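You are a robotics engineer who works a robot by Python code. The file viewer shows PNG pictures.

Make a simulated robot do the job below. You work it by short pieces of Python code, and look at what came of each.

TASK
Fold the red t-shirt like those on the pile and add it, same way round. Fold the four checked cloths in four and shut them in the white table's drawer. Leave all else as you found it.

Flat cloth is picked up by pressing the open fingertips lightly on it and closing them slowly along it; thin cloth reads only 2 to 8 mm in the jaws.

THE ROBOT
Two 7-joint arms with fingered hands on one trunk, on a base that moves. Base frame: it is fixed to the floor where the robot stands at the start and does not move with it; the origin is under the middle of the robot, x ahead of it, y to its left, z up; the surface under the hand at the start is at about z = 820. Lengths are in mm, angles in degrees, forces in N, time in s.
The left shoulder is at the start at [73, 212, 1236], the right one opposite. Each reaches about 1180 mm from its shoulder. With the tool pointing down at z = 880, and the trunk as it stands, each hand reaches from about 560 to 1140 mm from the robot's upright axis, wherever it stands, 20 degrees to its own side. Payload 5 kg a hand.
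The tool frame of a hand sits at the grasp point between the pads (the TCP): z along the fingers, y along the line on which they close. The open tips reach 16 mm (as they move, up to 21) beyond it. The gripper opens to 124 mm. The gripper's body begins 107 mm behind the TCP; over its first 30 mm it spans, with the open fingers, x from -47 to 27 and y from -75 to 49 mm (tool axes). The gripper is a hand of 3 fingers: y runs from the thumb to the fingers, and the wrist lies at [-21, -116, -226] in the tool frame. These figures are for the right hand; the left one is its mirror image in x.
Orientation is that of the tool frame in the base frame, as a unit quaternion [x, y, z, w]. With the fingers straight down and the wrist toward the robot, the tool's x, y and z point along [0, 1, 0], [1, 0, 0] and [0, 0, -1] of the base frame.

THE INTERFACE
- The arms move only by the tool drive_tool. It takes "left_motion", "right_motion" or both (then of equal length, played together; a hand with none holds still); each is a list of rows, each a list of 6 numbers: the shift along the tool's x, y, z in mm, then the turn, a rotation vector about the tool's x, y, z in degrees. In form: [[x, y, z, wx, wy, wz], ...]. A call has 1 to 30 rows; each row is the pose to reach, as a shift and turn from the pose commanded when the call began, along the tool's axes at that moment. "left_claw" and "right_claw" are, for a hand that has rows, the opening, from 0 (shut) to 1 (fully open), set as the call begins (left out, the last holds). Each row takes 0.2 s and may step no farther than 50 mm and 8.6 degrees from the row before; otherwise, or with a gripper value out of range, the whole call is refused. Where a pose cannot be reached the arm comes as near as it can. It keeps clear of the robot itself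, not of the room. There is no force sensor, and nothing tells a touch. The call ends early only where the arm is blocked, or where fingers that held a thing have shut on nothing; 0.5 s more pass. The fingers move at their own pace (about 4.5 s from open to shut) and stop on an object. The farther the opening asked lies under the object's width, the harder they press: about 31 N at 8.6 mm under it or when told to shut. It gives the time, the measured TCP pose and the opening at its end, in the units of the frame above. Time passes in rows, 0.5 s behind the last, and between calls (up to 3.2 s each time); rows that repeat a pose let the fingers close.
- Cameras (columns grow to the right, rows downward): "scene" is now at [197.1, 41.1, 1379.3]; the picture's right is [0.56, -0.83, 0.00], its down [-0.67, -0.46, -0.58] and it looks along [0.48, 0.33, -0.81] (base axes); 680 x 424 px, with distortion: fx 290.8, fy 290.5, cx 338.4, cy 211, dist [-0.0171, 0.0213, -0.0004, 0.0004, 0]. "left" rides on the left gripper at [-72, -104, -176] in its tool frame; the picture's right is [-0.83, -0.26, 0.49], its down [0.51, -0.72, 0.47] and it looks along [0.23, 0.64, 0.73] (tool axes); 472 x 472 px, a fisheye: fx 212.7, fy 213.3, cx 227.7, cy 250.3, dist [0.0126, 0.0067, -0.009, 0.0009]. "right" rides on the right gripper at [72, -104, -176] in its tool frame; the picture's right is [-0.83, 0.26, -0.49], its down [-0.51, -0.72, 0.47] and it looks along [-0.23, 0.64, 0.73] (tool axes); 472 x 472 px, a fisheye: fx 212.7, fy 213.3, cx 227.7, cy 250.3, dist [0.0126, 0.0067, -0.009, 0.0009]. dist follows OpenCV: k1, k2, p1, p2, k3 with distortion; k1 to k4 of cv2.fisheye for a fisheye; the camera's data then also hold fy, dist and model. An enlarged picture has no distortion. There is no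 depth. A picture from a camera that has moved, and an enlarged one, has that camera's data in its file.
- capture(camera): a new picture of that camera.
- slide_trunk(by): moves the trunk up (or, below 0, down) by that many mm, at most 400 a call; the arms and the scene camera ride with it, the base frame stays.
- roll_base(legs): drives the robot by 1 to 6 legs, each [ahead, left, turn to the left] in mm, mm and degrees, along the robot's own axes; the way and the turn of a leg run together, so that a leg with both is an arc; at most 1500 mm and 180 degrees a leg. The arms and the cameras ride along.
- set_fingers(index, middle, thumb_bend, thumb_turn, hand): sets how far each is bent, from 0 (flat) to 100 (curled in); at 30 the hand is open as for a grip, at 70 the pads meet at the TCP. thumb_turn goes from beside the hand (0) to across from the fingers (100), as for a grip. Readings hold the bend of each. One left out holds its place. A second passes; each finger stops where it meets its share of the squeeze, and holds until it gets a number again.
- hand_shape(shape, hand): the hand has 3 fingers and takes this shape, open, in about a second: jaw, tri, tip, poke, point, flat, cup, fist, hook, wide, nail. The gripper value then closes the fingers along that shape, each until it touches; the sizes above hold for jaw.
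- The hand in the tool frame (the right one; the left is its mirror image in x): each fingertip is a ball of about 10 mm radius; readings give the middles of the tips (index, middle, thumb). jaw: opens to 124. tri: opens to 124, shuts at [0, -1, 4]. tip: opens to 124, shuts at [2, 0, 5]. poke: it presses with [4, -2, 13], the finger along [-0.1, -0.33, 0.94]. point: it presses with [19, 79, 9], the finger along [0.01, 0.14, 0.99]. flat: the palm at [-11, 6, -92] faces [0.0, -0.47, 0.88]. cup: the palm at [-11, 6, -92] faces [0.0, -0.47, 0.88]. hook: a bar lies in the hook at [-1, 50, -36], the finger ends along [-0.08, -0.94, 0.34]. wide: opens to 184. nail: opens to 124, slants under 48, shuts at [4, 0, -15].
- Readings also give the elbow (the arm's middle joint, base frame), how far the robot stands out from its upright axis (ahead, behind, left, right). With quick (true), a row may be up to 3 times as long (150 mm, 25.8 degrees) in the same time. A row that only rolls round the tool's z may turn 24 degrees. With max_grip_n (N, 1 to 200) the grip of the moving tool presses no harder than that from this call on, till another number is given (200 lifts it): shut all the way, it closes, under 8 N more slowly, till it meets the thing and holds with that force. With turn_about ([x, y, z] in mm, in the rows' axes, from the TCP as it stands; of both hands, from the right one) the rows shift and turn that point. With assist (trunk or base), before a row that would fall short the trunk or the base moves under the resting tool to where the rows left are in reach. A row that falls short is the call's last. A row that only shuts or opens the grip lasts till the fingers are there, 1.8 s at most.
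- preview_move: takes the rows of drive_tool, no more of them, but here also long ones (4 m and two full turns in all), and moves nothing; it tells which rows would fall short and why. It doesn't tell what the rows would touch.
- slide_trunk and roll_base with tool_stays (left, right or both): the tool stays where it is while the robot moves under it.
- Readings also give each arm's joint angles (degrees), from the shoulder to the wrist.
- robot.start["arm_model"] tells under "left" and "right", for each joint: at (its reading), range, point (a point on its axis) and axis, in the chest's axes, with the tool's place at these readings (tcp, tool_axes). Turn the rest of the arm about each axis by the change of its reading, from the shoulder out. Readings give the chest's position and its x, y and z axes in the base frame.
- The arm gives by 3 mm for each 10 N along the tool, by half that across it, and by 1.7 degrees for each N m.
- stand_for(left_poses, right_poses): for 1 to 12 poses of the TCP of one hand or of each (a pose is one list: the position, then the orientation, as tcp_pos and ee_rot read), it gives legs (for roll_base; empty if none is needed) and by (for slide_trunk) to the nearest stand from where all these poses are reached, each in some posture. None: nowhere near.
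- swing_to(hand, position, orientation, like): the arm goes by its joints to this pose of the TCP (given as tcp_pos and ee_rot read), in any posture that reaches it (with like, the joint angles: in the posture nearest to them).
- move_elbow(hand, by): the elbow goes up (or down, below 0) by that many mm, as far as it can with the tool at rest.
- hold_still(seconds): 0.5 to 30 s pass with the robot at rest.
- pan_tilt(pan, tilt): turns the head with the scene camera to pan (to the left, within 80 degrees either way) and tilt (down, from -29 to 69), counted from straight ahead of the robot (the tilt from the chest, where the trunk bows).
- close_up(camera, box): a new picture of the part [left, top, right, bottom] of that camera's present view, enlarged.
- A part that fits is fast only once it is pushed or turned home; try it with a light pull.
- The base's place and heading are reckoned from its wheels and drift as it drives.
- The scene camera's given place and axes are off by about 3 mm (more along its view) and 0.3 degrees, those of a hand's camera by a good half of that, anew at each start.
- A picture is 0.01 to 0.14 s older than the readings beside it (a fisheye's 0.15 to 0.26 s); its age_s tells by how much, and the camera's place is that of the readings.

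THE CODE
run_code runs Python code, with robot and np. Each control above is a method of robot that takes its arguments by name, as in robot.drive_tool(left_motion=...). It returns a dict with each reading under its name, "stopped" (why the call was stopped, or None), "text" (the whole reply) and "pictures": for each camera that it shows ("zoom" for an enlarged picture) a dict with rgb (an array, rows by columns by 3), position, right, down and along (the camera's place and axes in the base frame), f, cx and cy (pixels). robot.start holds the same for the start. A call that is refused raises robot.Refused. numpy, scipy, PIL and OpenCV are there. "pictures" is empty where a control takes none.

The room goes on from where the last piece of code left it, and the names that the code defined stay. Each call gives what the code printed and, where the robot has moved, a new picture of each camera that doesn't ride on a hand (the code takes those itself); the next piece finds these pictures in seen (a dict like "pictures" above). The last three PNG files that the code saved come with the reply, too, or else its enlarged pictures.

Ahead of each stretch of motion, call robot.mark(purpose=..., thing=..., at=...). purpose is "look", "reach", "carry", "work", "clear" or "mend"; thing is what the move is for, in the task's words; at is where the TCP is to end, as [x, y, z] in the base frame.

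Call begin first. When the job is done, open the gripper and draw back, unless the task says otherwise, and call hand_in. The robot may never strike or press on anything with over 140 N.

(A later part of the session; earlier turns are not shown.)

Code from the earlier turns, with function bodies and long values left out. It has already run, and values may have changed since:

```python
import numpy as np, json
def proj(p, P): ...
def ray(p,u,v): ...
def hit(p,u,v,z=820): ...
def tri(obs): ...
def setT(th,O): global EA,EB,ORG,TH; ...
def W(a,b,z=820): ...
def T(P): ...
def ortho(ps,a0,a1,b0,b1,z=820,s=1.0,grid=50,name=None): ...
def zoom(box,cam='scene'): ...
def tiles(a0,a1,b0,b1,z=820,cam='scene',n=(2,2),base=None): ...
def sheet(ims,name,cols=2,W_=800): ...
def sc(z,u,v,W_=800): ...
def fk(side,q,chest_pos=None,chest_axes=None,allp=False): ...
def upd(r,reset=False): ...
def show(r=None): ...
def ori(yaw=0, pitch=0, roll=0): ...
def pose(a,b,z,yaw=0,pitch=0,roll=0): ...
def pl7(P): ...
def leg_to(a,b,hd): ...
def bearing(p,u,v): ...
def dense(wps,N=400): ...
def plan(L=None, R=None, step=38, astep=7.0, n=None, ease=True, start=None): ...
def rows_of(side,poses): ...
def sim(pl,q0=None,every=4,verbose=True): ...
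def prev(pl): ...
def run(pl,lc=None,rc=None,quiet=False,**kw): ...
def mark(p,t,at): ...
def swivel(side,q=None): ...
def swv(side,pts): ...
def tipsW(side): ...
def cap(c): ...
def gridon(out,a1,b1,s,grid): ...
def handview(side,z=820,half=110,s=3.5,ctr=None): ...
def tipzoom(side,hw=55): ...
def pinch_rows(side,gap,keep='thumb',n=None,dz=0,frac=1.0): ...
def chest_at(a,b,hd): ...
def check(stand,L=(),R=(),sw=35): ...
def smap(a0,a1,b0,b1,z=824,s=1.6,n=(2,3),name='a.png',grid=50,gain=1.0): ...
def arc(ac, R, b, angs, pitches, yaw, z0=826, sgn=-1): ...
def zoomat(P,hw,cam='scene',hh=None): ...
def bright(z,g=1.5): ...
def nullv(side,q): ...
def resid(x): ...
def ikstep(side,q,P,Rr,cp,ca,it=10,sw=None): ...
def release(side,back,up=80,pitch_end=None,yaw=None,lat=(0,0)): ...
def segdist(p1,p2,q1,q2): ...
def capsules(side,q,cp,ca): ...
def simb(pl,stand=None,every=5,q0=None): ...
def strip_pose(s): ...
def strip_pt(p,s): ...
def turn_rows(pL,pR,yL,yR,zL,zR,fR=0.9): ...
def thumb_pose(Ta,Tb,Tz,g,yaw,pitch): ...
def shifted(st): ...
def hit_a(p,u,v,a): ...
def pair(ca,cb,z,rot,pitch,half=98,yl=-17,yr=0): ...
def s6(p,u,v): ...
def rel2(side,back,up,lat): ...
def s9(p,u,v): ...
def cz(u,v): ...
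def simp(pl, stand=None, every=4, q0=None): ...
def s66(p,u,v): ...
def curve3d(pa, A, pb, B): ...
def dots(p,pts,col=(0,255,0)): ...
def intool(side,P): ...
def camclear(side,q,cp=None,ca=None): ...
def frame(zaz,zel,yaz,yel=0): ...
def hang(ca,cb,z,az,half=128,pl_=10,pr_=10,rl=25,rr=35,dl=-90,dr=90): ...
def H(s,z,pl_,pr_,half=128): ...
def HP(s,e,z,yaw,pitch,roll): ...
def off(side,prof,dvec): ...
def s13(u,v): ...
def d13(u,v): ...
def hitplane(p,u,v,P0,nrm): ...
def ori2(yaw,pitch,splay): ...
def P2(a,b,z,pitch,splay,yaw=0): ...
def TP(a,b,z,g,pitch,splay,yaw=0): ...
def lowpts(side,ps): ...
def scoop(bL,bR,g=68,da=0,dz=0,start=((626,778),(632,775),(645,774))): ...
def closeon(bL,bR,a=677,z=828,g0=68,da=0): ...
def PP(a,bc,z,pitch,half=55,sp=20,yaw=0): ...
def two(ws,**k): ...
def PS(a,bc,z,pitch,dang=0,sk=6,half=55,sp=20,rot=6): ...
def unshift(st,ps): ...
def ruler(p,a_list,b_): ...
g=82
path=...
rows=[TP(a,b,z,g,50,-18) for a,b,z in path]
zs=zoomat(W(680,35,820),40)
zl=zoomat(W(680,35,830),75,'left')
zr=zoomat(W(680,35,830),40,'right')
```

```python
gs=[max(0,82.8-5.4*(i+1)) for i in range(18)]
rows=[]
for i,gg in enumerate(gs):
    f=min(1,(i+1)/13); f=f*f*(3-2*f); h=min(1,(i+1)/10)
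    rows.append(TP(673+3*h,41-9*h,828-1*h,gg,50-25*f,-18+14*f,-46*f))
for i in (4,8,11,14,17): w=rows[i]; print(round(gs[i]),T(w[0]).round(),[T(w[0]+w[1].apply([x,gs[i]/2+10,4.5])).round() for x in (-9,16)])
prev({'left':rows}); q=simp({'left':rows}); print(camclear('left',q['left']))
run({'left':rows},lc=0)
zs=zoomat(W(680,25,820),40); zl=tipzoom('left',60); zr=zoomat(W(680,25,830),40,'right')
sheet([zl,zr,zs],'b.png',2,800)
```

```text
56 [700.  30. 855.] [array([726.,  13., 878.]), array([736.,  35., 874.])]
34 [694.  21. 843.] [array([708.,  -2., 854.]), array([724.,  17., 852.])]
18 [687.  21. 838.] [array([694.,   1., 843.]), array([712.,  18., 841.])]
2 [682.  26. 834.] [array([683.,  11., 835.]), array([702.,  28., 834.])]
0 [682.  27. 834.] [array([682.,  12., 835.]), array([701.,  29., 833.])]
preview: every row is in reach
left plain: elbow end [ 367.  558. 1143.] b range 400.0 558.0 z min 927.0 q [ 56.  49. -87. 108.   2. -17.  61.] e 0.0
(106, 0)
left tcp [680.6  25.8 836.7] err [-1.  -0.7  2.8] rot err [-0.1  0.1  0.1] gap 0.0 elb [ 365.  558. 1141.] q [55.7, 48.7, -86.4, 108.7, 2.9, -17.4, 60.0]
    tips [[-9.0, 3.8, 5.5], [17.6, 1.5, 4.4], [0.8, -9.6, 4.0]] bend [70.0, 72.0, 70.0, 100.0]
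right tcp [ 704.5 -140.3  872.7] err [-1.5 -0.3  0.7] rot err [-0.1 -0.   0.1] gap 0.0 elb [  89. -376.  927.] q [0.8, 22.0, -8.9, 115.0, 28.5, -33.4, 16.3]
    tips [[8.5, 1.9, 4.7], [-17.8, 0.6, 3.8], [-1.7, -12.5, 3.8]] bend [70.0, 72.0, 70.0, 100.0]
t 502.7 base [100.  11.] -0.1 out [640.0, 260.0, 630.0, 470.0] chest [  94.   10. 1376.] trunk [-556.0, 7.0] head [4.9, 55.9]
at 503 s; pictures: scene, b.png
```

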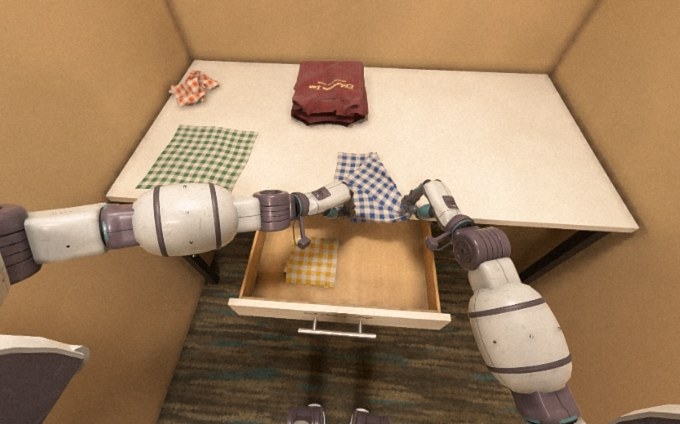

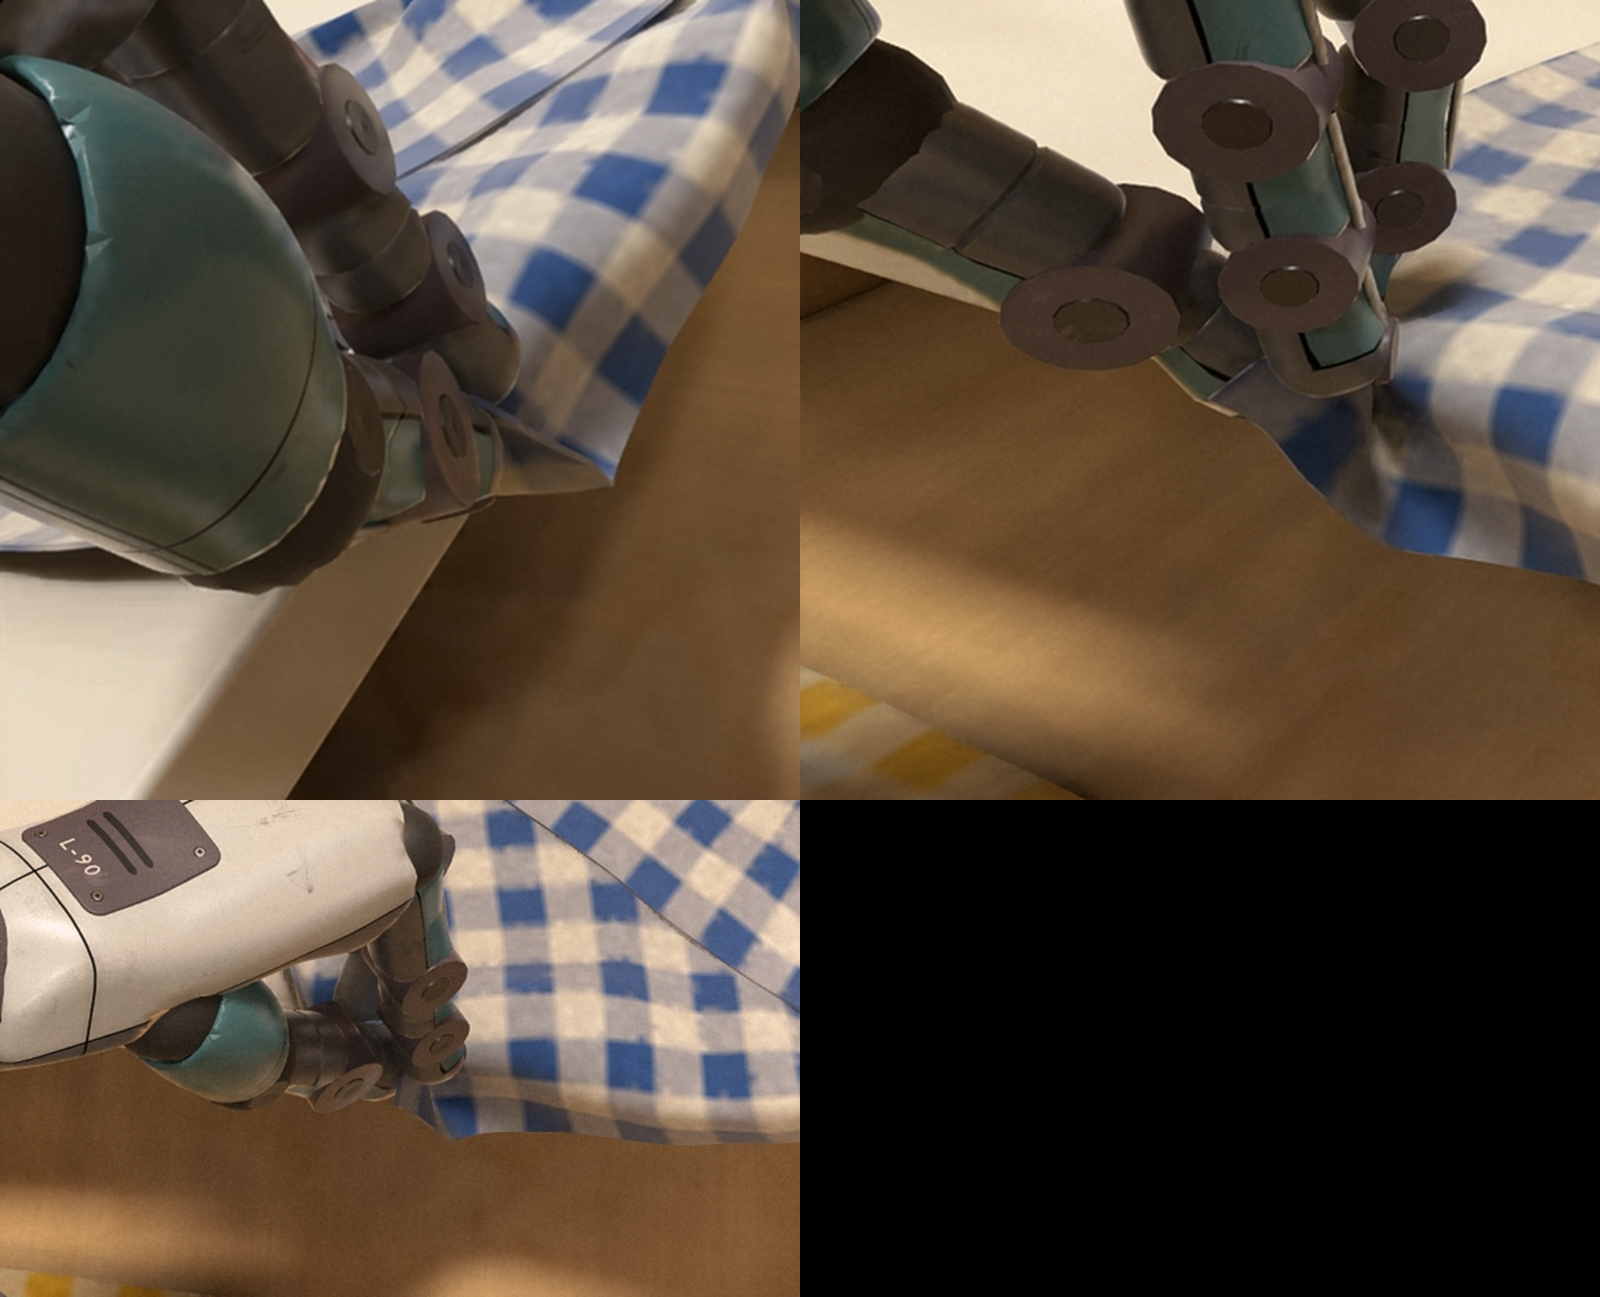

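```python
Lw=[P2(690,36,875,25,-4,-44),P2(715,55,950,25,-4,-36)]
Rw=[P2(708,-140,895,28,26),P2(720,-138,950,27,26,6)]
pl=plan(Lw,Rw,step=24); simp(pl)
mark('work','blue checked cloth',Lw[-1])
run(pl)
zs=zoomat(W(720,-40,900),90); zl=zoomat(W(720,-20,900),150,'left'); zr=zoomat(W(720,-60,900),130,'right')
sheet([zl,zr,zs],'b.png',2,800)
```

```text
left plain: elbow end [ 372.  585. 1196.] b range 560.0 585.0 z min 1145.0 q [ 64.  53. -84. 118.  11. -31.  63.] e 0.0
right plain: elbow end [ 143. -423.  948.] b range -423.0 -377.0 z min 926.0 q [  8.  28. -10. 119.  37. -42.  17.] e 0.0
left tcp [713.2  55.2 950.3] err [-1.8  0.2  0.3] rot err [-0.1 -0.2  0.1] gap 0.0 elb [ 374.  586. 1200.] q [64.6, 53.5, -85.5, 118.3, 9.5, -30.5, 64.8]
    tips [[-9.0, 3.8, 5.5], [17.6, -0.6, 3.5], [0.8, -9.6, 4.0]] bend [69.0, 72.0, 70.0, 100.0]
right tcp [ 718.5 -138.2  950.6] err [-1.5 -0.2  0.6] rot err [-0.1 -0.  -0. ] gap 0.0 elb [ 141. -424.  949.] q [7.4, 28.5, -9.7, 119.2, 37.1, -41.7, 17.3]
    tips [[8.5, 1.9, 4.7], [-17.8, 0.6, 3.8], [-1.7, -12.5, 3.8]] bend [70.0, 72.0, 70.0, 100.0]
t 505.0 base [100.  11.] -0.1 out [660.0, 260.0, 650.0, 520.0] chest [  94.   10. 1376.] trunk [-556.0, 7.0] head [4.9, 55.9]
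at 505 s; pictures: scene, b.png
```

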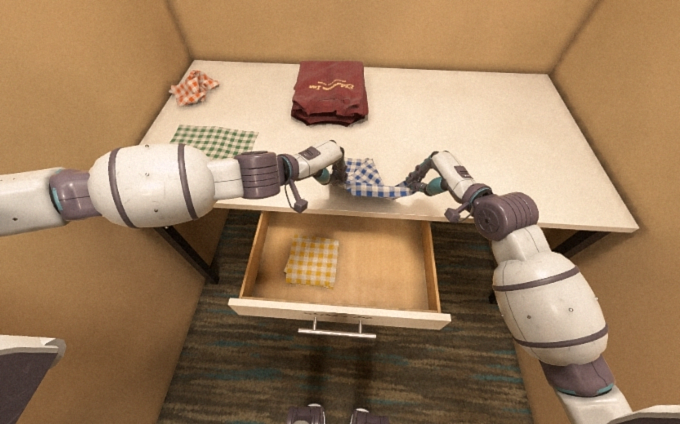

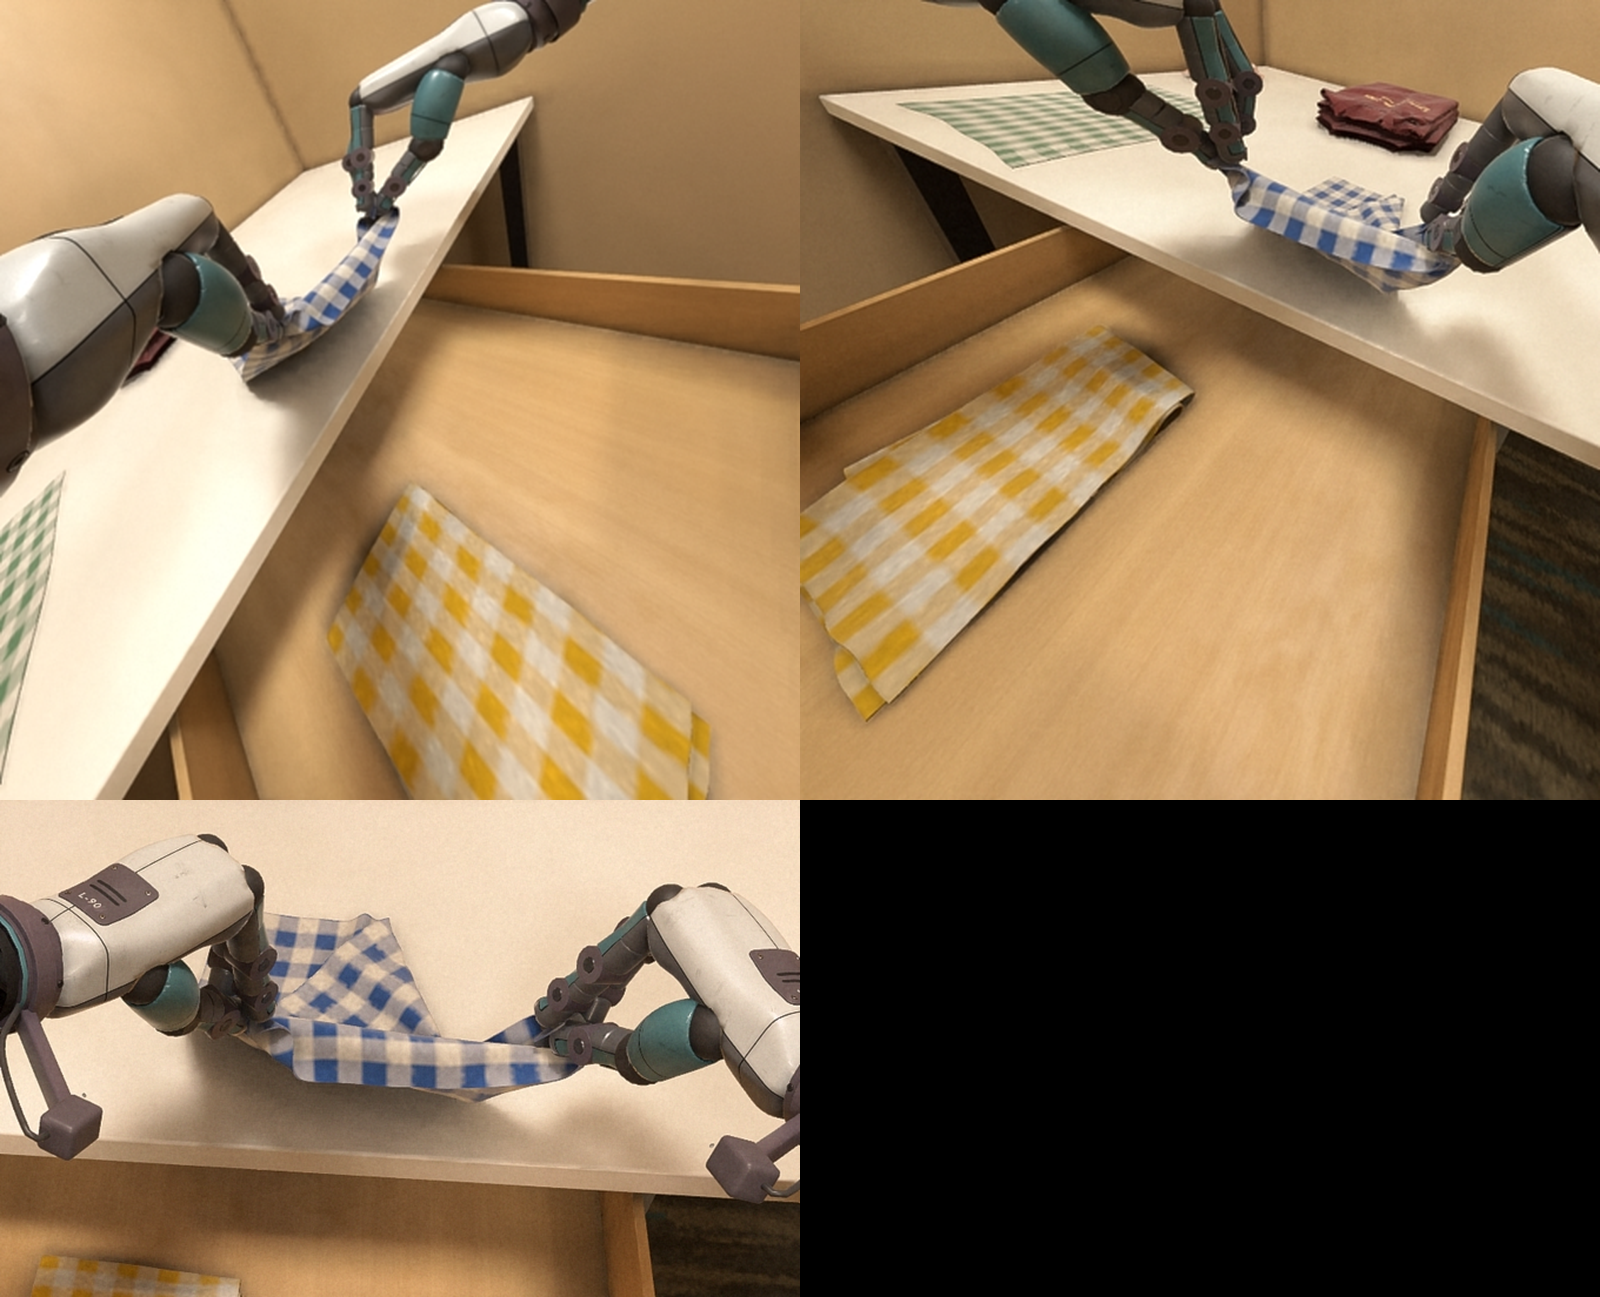

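```python
Lw=[P2(745,66,1050,27,-6,-28),P2(770,72,1160,30,-8,-20)]
Rw=[P2(745,-134,1050,28,36,6),P2(770,-133,1160,30,45,4)]
pl=plan(Lw,Rw,step=32); prev(pl); q=simp(pl); print([camclear(s,q[s]) for s in q])
run(pl)
zs=zoomat(W(770,-30,1020),130); zl=zoomat(W(770,-30,1000),150,'left'); zr=zoomat(W(770,-40,1000),150,'right')
sheet([zl,zr,zs],'b.png',2,800)
```

```text
preview: every row is in reach
left plain: elbow end [ 400.  593. 1274.] b range 586.0 595.0 z min 1204.0 q [ 78.  55. -77. 126.  22. -49.  71.] e 0.0
right plain: elbow end [ 260. -456.  993.] b range -456.0 -427.0 z min 951.0 q [ 24.  33.  -6. 119.  61. -48.  23.] e 0.0
[(106, 0), (106, 0)]
left tcp [ 768.7   72.  1160.3] err [-1.3  0.   0.3] rot err [-0.1  0.   0.2] gap 0.0 elb [ 399.  593. 1272.] q [77.6, 54.8, -76.6, 125.9, 22.6, -48.8, 70.2]
    tips [[-9.0, 3.8, 5.5], [17.6, -0.6, 3.5], [0.8, -9.6, 4.0]] bend [70.0, 72.0, 70.0, 100.0]
right tcp [ 768.1 -133.  1160.8] err [-1.9  0.   0.8] rot err [-0.1 -0.   0.1] gap 0.0 elb [ 258. -456.  993.] q [24.3, 32.7, -6.2, 119.3, 60.6, -48.2, 23.5]
    tips [[8.5, 1.9, 4.7], [-17.8, 0.6, 3.8], [-1.7, -12.5, 3.8]] bend [70.0, 72.0, 70.0, 100.0]
t 507.7 base [100.  11.] -0.1 out [710.0, 260.0, 660.0, 560.0] chest [  94.   10. 1376.] trunk [-556.0, 7.0] head [4.9, 55.9]
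at 508 s; pictures: scene, b.png
```

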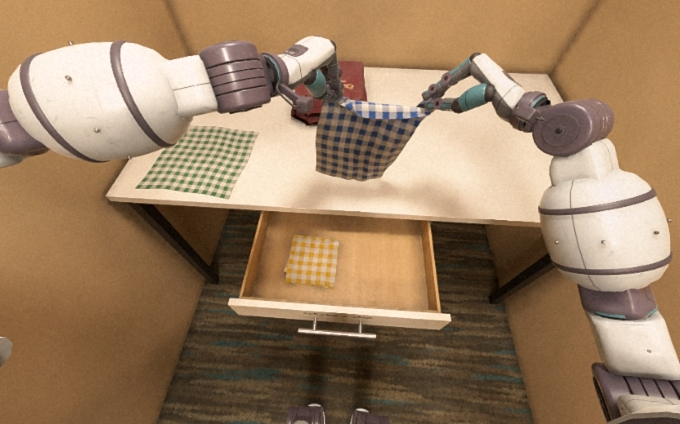

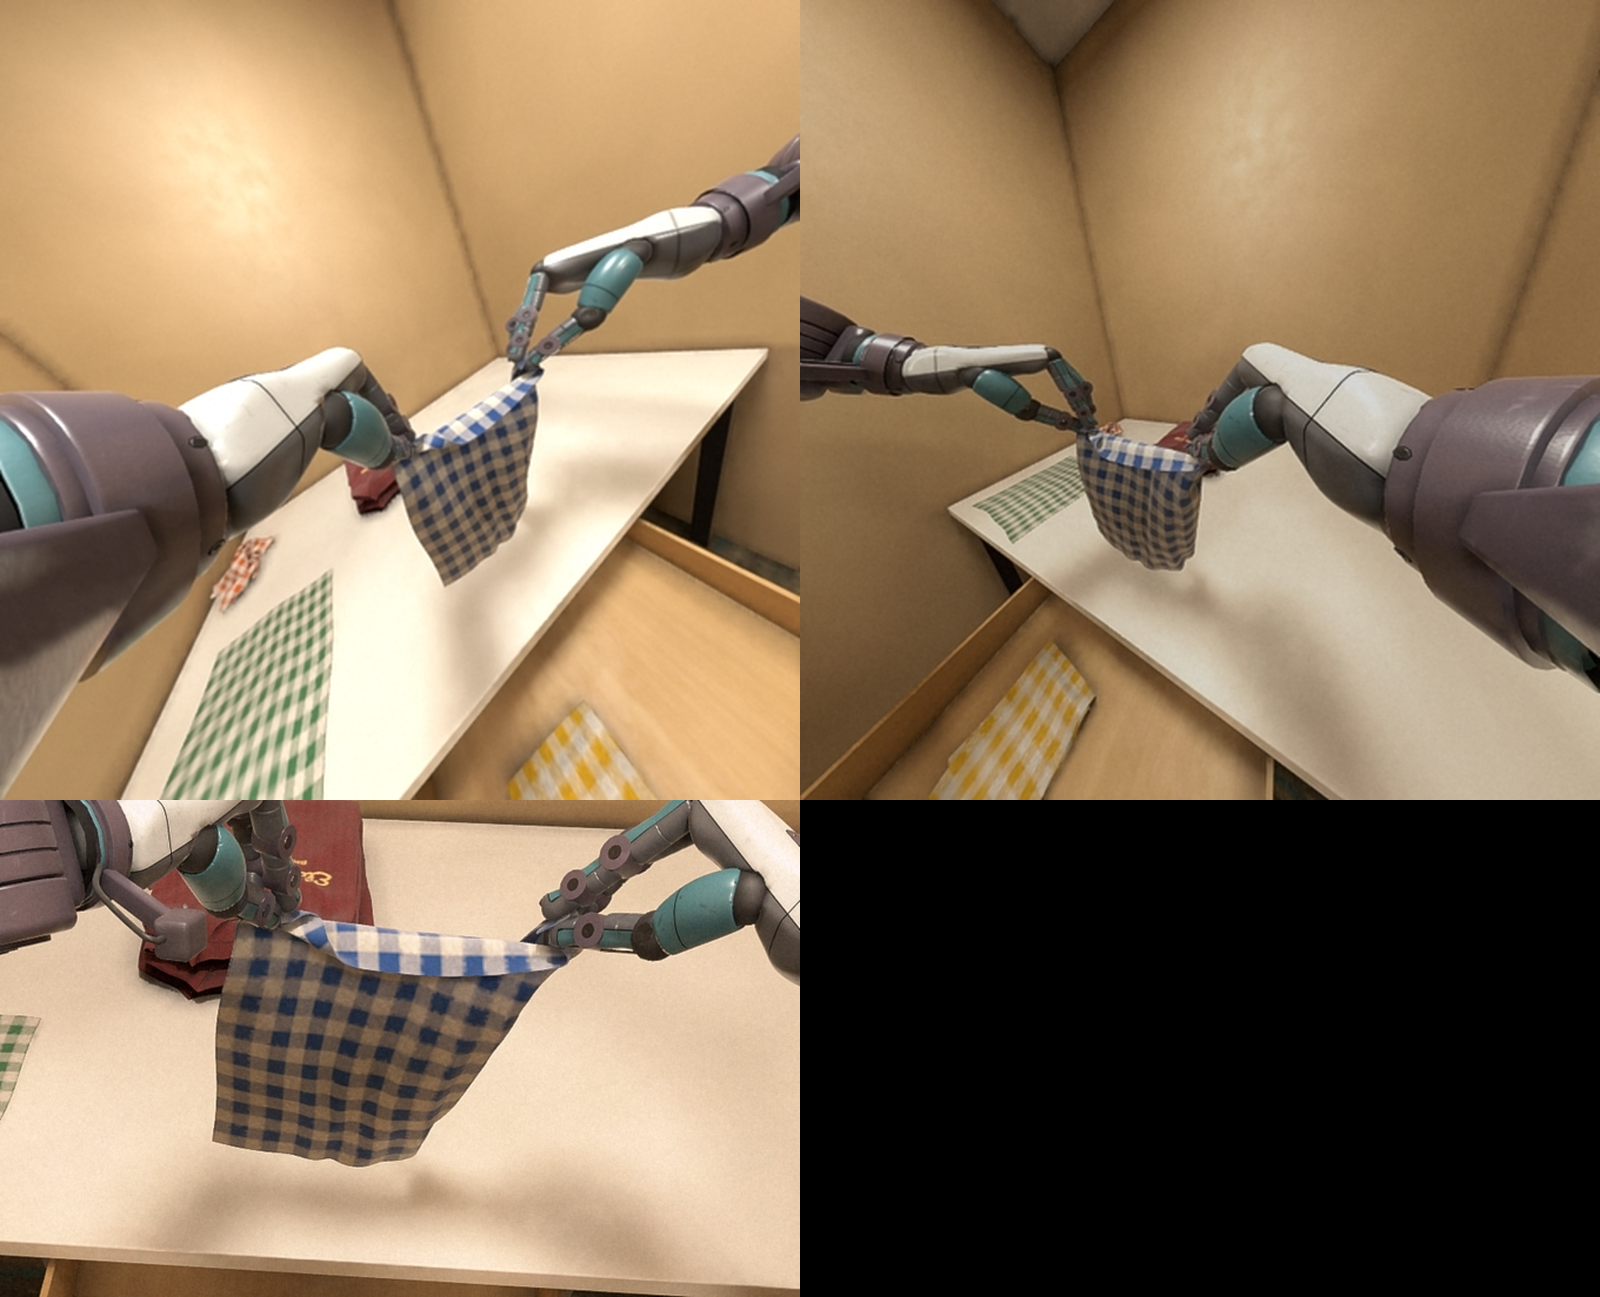

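```python
Lw=[P2(780,60,1225,36,-8,-16),P2(790,50,1275,42,-8,-12)]
Rw=[P2(775,-100,1100,32,50,4),P2(780,-25,1040,36,55,4)]
pl=plan(Lw,Rw,step=26); prev(pl); q=simp(pl); print([camclear(s,q[s]) for s in q])
print([round(np.linalg.norm(a[0]-b[0])) for a,b in zip(pl['left'],pl['right'])])
```

```text
preview: every row is in reach
left plain: elbow end [ 437.  564. 1280.] b range 564.0 592.0 z min 1273.0 q [ 81.  49. -71. 129.  13. -62.  77.] e 0.0
right plain: elbow end [ 234. -380.  944.] b range -453.0 -380.0 z min 944.0 q [ 20.  23. -16. 107.  76. -30.  -4.] e 0.0
[(106, 0), (106, 0)]
[201, 198, 196, 200, 208, 219, 230, 238, 243, 247]
at 511 s; pictures: scene
```

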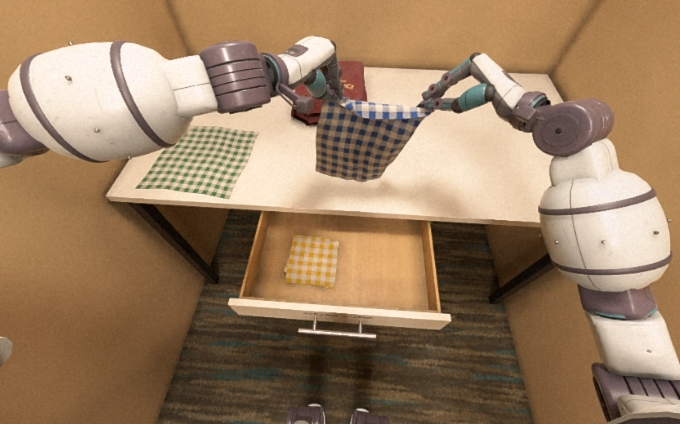

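```python
Lw=[P2(778,62,1210,34,-8,-17),P2(784,56,1245,38,-8,-15)]
Rw=[P2(768,-108,1125,30,46,4),P2(765,-55,1090,32,48,4)]
pl=plan(Lw,Rw,step=26); print([round(np.linalg.norm(a[0]-b[0])) for a,b in zip(pl['left'],pl['right'])])
mark('mend','blue checked cloth',Rw[-1])
run(pl,quiet=True)
Lw=[P2(786,54,1252,39,-8,-15),P2(788,52,1265,41,-8,-15),P2(790,50,1275,42,-8,-15)]
Rw=[P2(765,-58,1090,32,49,4),P2(762,-85,1070,32,55,4),P2(755,-125,1020,32,62,4)]
pl=plan(Lw,Rw,n=9); 
run(pl,rc=0.5)
zs=zoomat(W(790,20,1080),150); zl=zoomat(W(790,30,1080),110,'left'); zr=zoomat(W(790,30,1070),130,'right')
sheet([zl,zr,zs],'b.png',2,800)
```

```text
[201, 195, 191, 190, 190, 191, 192]
left tcp [ 788.3   50.2 1276.3] err [-1.7  0.2  1.3] rot err [-0.1  0.  -0.2] gap 0.0 elb [ 429.  571. 1282.] q [80.4, 50.7, -70.8, 128.2, 14.4, -57.5, 75.8]
    tips [[-9.0, 3.8, 5.5], [17.7, 0.3, 3.3], [2.0, -7.8, 4.0]] bend [70.0, 72.0, 70.0, 100.0]
right tcp [ 753.8 -124.7 1021.4] err [-1.2  0.3  1.4] rot err [-0.2 -0.  -0.2] gap 61.6 elb [ 194. -417.  952.] q [14.6, 27.3, -6.4, 103.1, 100.4, -39.0, -18.4]
    tips [[8.3, 41.1, 5.4], [-15.1, 41.2, 4.5], [0.4, -41.9, 2.8]] bend [50.0, 50.0, 50.0, 100.0]
t 515.3 base [100.  11.] -0.1 out [730.0, 260.0, 650.0, 510.0] chest [  93.   10. 1376.] trunk [-556.0, 7.0] head [4.9, 55.9]
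at 515 s; pictures: scene, b.png
```

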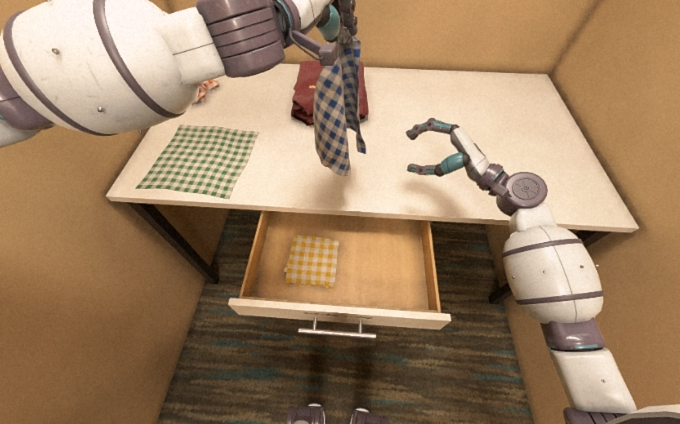

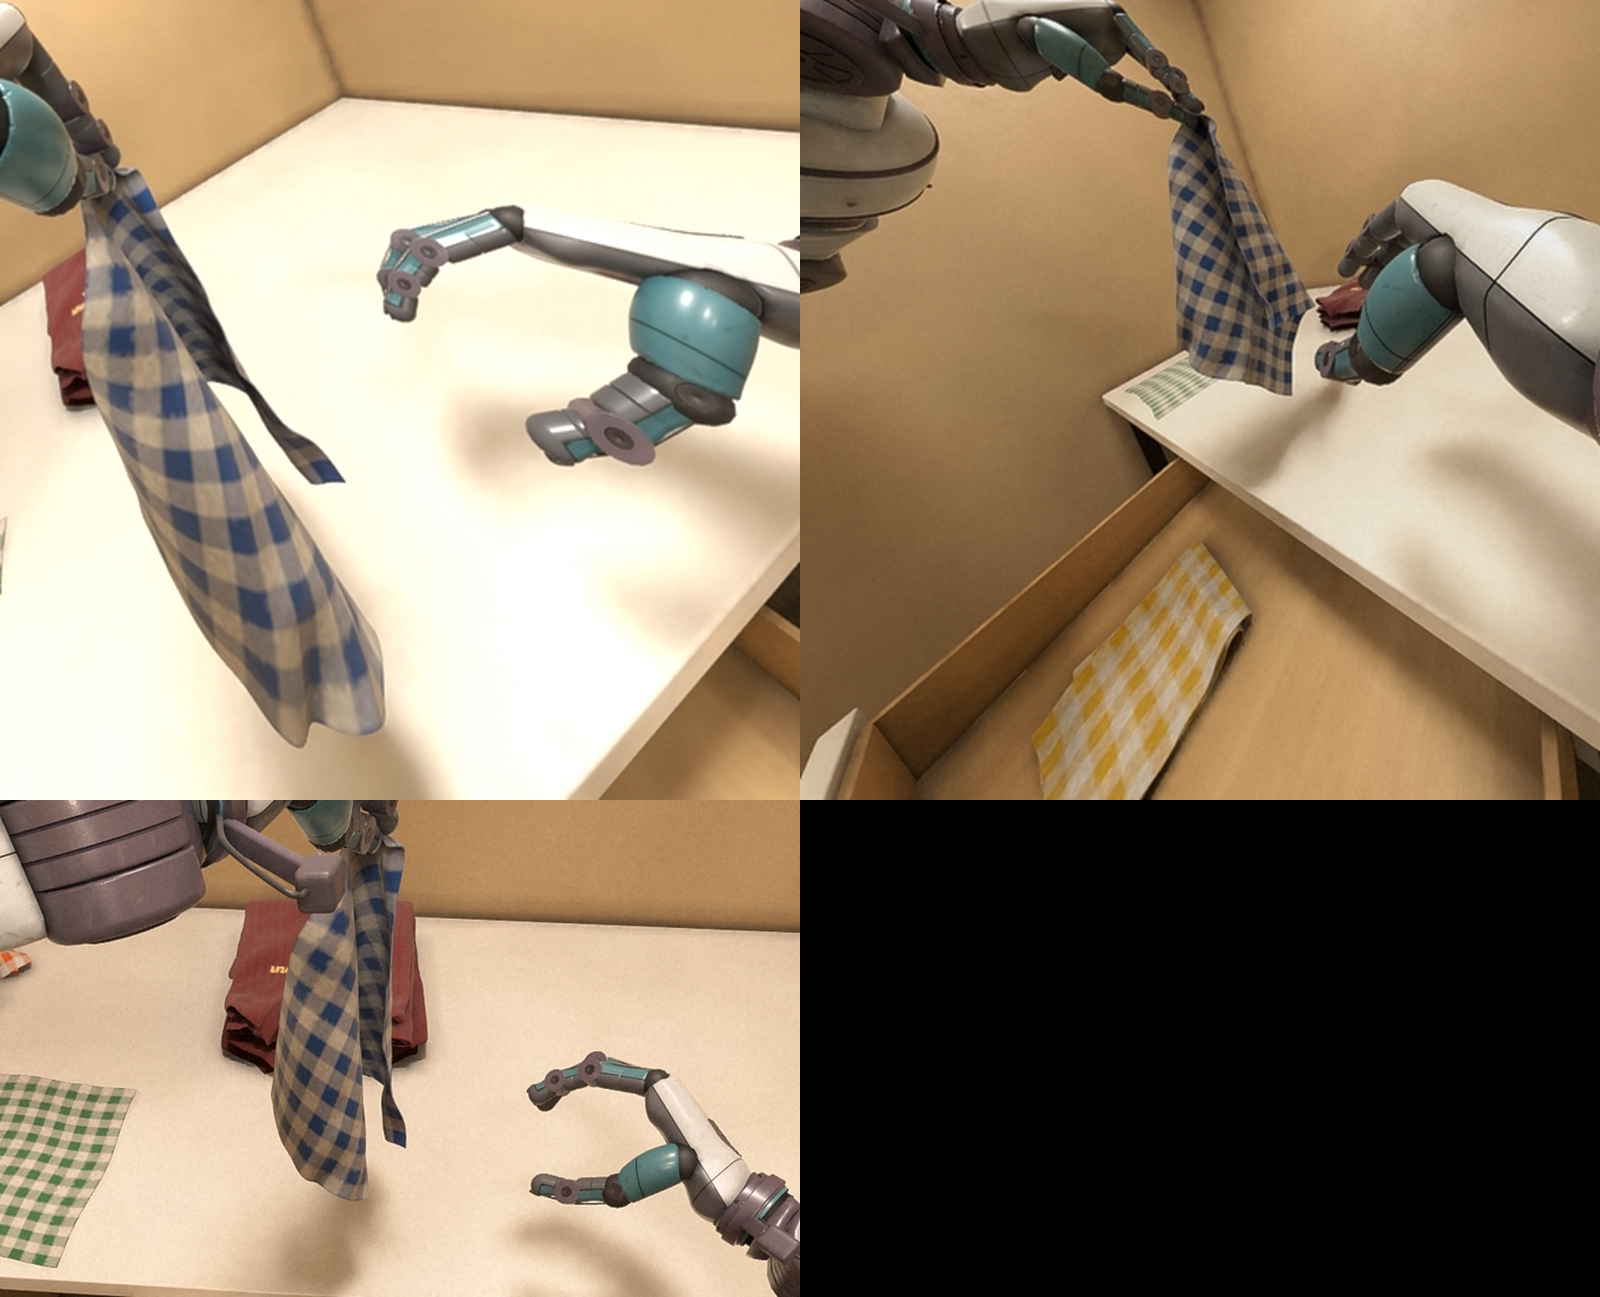

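```python
X,e=tri([sc(zl,345,483),sc(zs,406,347)]); print(T(X).round(),e)
C=X+np.array([0,0,25])
zs=zoomat(C,45); zl=zoomat(C,45,'left'); zr=zoomat(C,60,'right')
sheet([bright(zl['rgb']) if False else zl,zr,zs],'b.png',2,800)
print(proj(zr,X)*800/zr['rgb'].shape[1] if isinstance(proj(zr,X),np.ndarray) else np.array(proj(zr,X))*800/zr['rgb'].shape[1])
```

```text
[759.   4. 994.] [4.389319703668097, 4.389319703668048]
[497.55774083 440.50102155]
at 519 s; pictures: b.png
```

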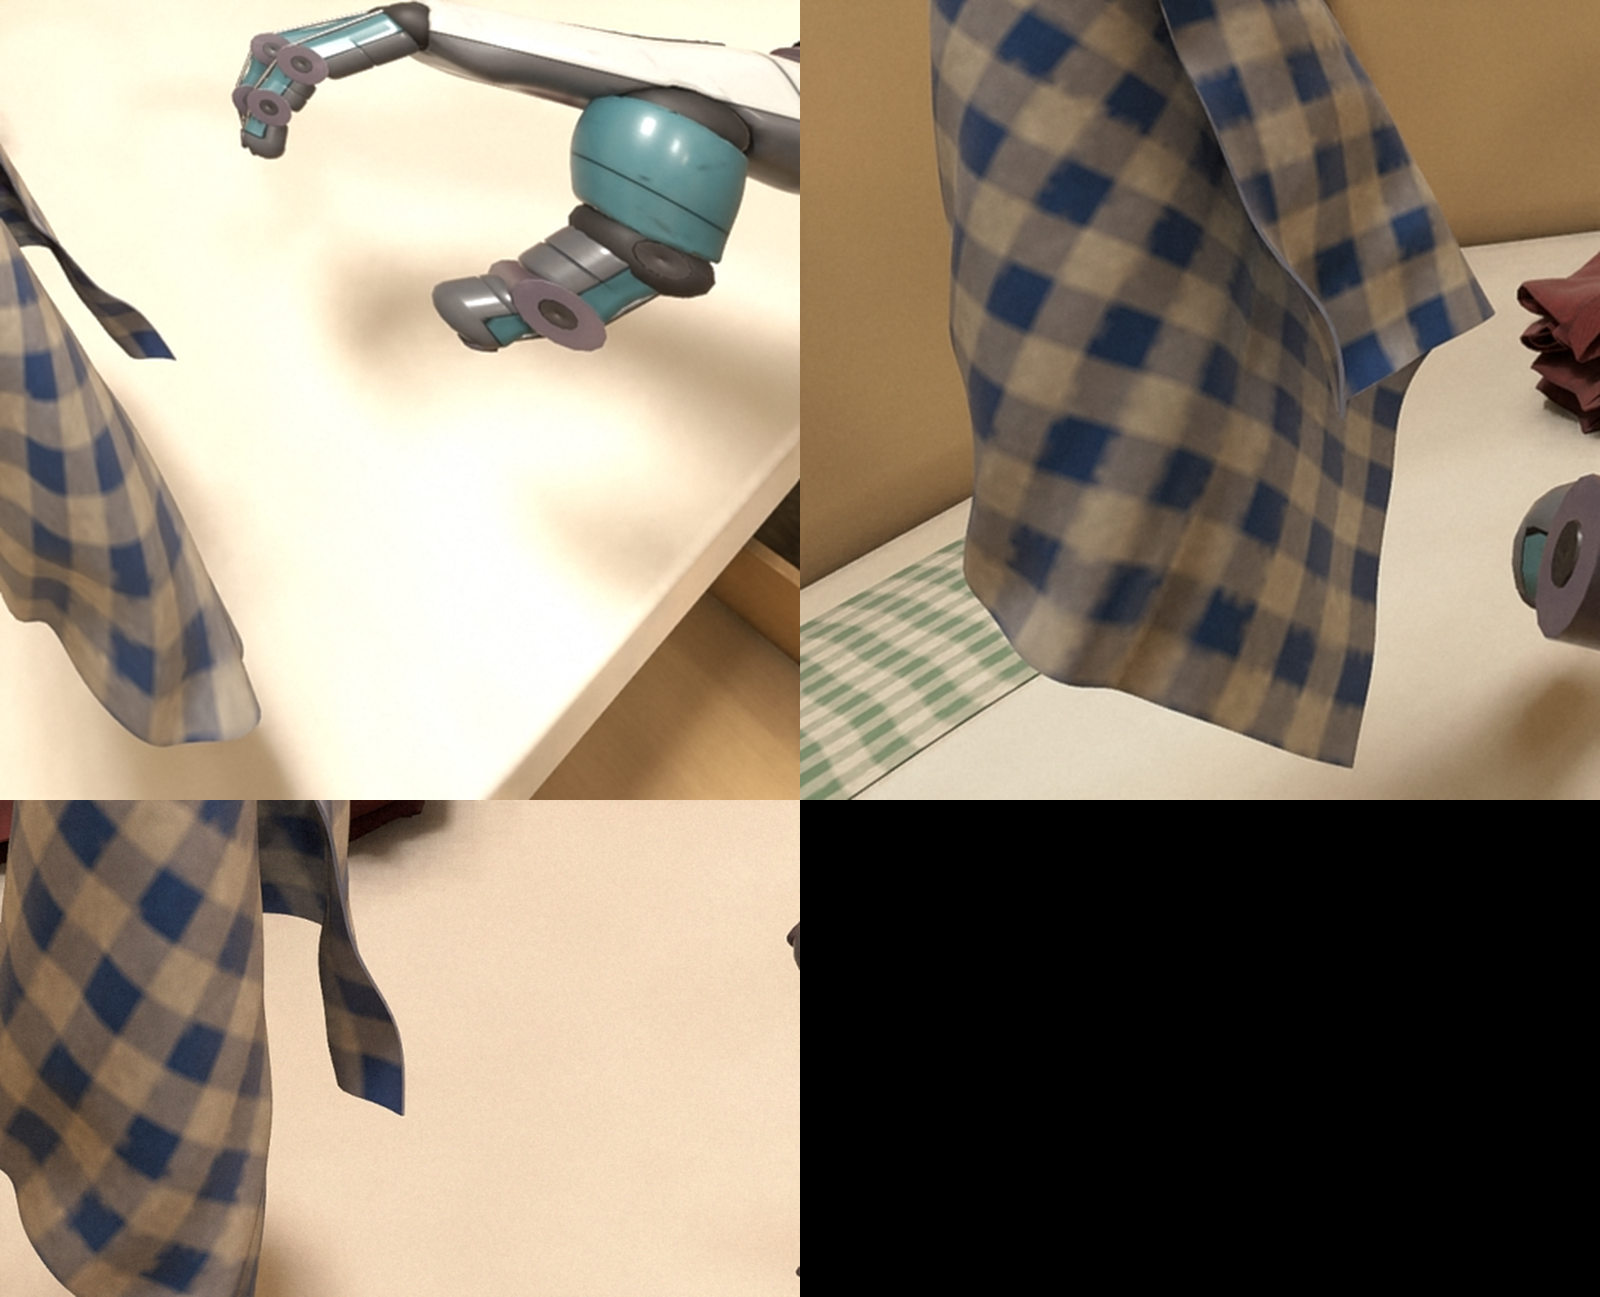

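```python
for nm,o in {'corner':[sc(zl,175,359),sc(zr,545,415),sc(zs,404,315)],'fold':[sc(zl,52,245),sc(zr,692,315),sc(zs,322,125)],'S 25':[sc(zl,133,357),sc(zr,605,365),sc(zs,340,286)]}.items():
    X,e=tri(o); print(nm,T(X).round(),np.round(e,1), 'R+S',T(tri(o[1:])[0]).round(), 'hands',T(tri(o[:2])[0]).round())
print('N edge'); curve3d(zr,[(540,355),(515,295),(470,240),(420,150),(385,60)],zs,[(404,315),(403,250),(390,205),(355,150),(335,80),(322,10)])
print('body right side'); curve3d(zs,[(262,150),(271,300),(266,400)],zr,[(300,100),(330,400),(340,690)])
print('bottom corner',T(tri([sc(zl,258,722),sc(zr,553,767)])[0]).round())
print([T(t).round() for t in tipsW('right')])
sheet([dots(zl,tipsW('right')),dots(zr,tipsW('right'))],'a.png',2,600)
```

```text
corner [769.   1. 992.] [0.5 4.5 4.9] R+S [769.   2. 991.] hands [770.   0. 994.]
fold [853.  25. 986.] [4.6 3.9 6.7] R+S [859.  30. 983.] hands [851.  20. 988.]
S 25 [792.  17. 984.] [ 7.6 16.8  9.8] R+S [799.  19. 983.] hands [793.  13. 989.]
N edge
(540, 355) [ 781.    7. 1008.] 0.0
(515, 295) [ 787.   17. 1025.] 0.0
(470, 240) [ 783.   23. 1044.] 0.0
(420, 150) [ 782.   30. 1072.] 0.1
(385, 60) [ 775.   29. 1095.] 6.2
body right side
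(262, 150) [ 752.   45. 1059.] 0.0
(271, 300) [ 739.   41. 1017.] 0.0
(266, 400) [729.  41. 988.] 0.1
bottom corner [745.  47. 879.]
[array([ 785., -114., 1047.]), array([ 797., -125., 1030.]), array([ 719., -124.,  998.])]
at 519 s; pictures: a.png
```

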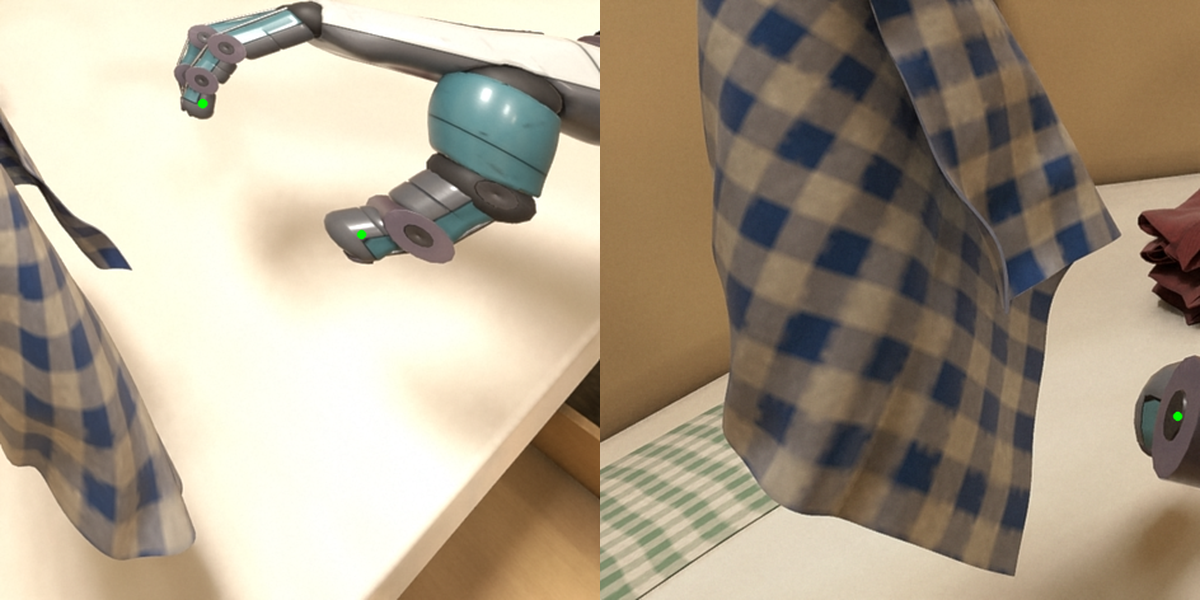

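```python
Rg=frame(50,-8,-40,4)
Rw=[(W(745,-60,1015),frame(56,-12,-32,10)),(W(752,-8,1012),Rg),(W(775,9,1012),Rg),(W(801,20,1012),Rg)]
pl=plan(R=Rw,step=18); print(len(pl['right'])); prev(pl); q=simp(pl); print(camclear('right',q['right']))
mark('reach','blue checked cloth',Rw[-1])
run(pl,rc=0.26)
C=W(800,20,1012)
zs=zoomat(C,35); zl=zoomat(C,35,'left'); zr=tipzoom('right',55)
sheet([zl,zr,zs],'b.png',2,800)
```

```text
24
preview: every row is in reach
right plain: elbow end [136. -44. 920.] b range -417.0 -44.0 z min 893.0 q [  7. -19.   0. 109.  25. -28.  40.] e 0.0
(106, 0)
left tcp [ 788.7   50.2 1276. ] err [-1.3  0.2  1. ] rot err [-0.1  0.  -0.2] gap 0.0 elb [ 429.  571. 1282.] q [80.5, 50.6, -70.8, 128.2, 14.3, -57.5, 75.8]
    tips [[-9.0, 3.8, 5.5], [17.5, 0.3, 2.3], [2.0, -7.8, 4.0]] bend [70.0, 72.0, 70.0, 100.0]
right tcp [ 799.9   20.1 1013.3] err [-1.1  0.1  1.3] rot err [ 0.  -0.1 -0.2] gap 29.6 elb [ 317. -447. 1014.] q [35.3, 34.5, -58.3, 109.8, 139.9, 46.3, -17.4]
    tips [[8.8, 24.9, 5.5], [-15.0, 24.6, 5.4], [-0.2, -26.4, 3.7]] bend [60.0, 60.0, 60.0, 100.0]
t 527.8 base [100.  11.] -0.1 out [740.0, 260.0, 640.0, 550.0] chest [  94.   11. 1376.] trunk [-556.0, 7.0] head [4.9, 55.9]
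at 528 s; pictures: scene, b.png
```

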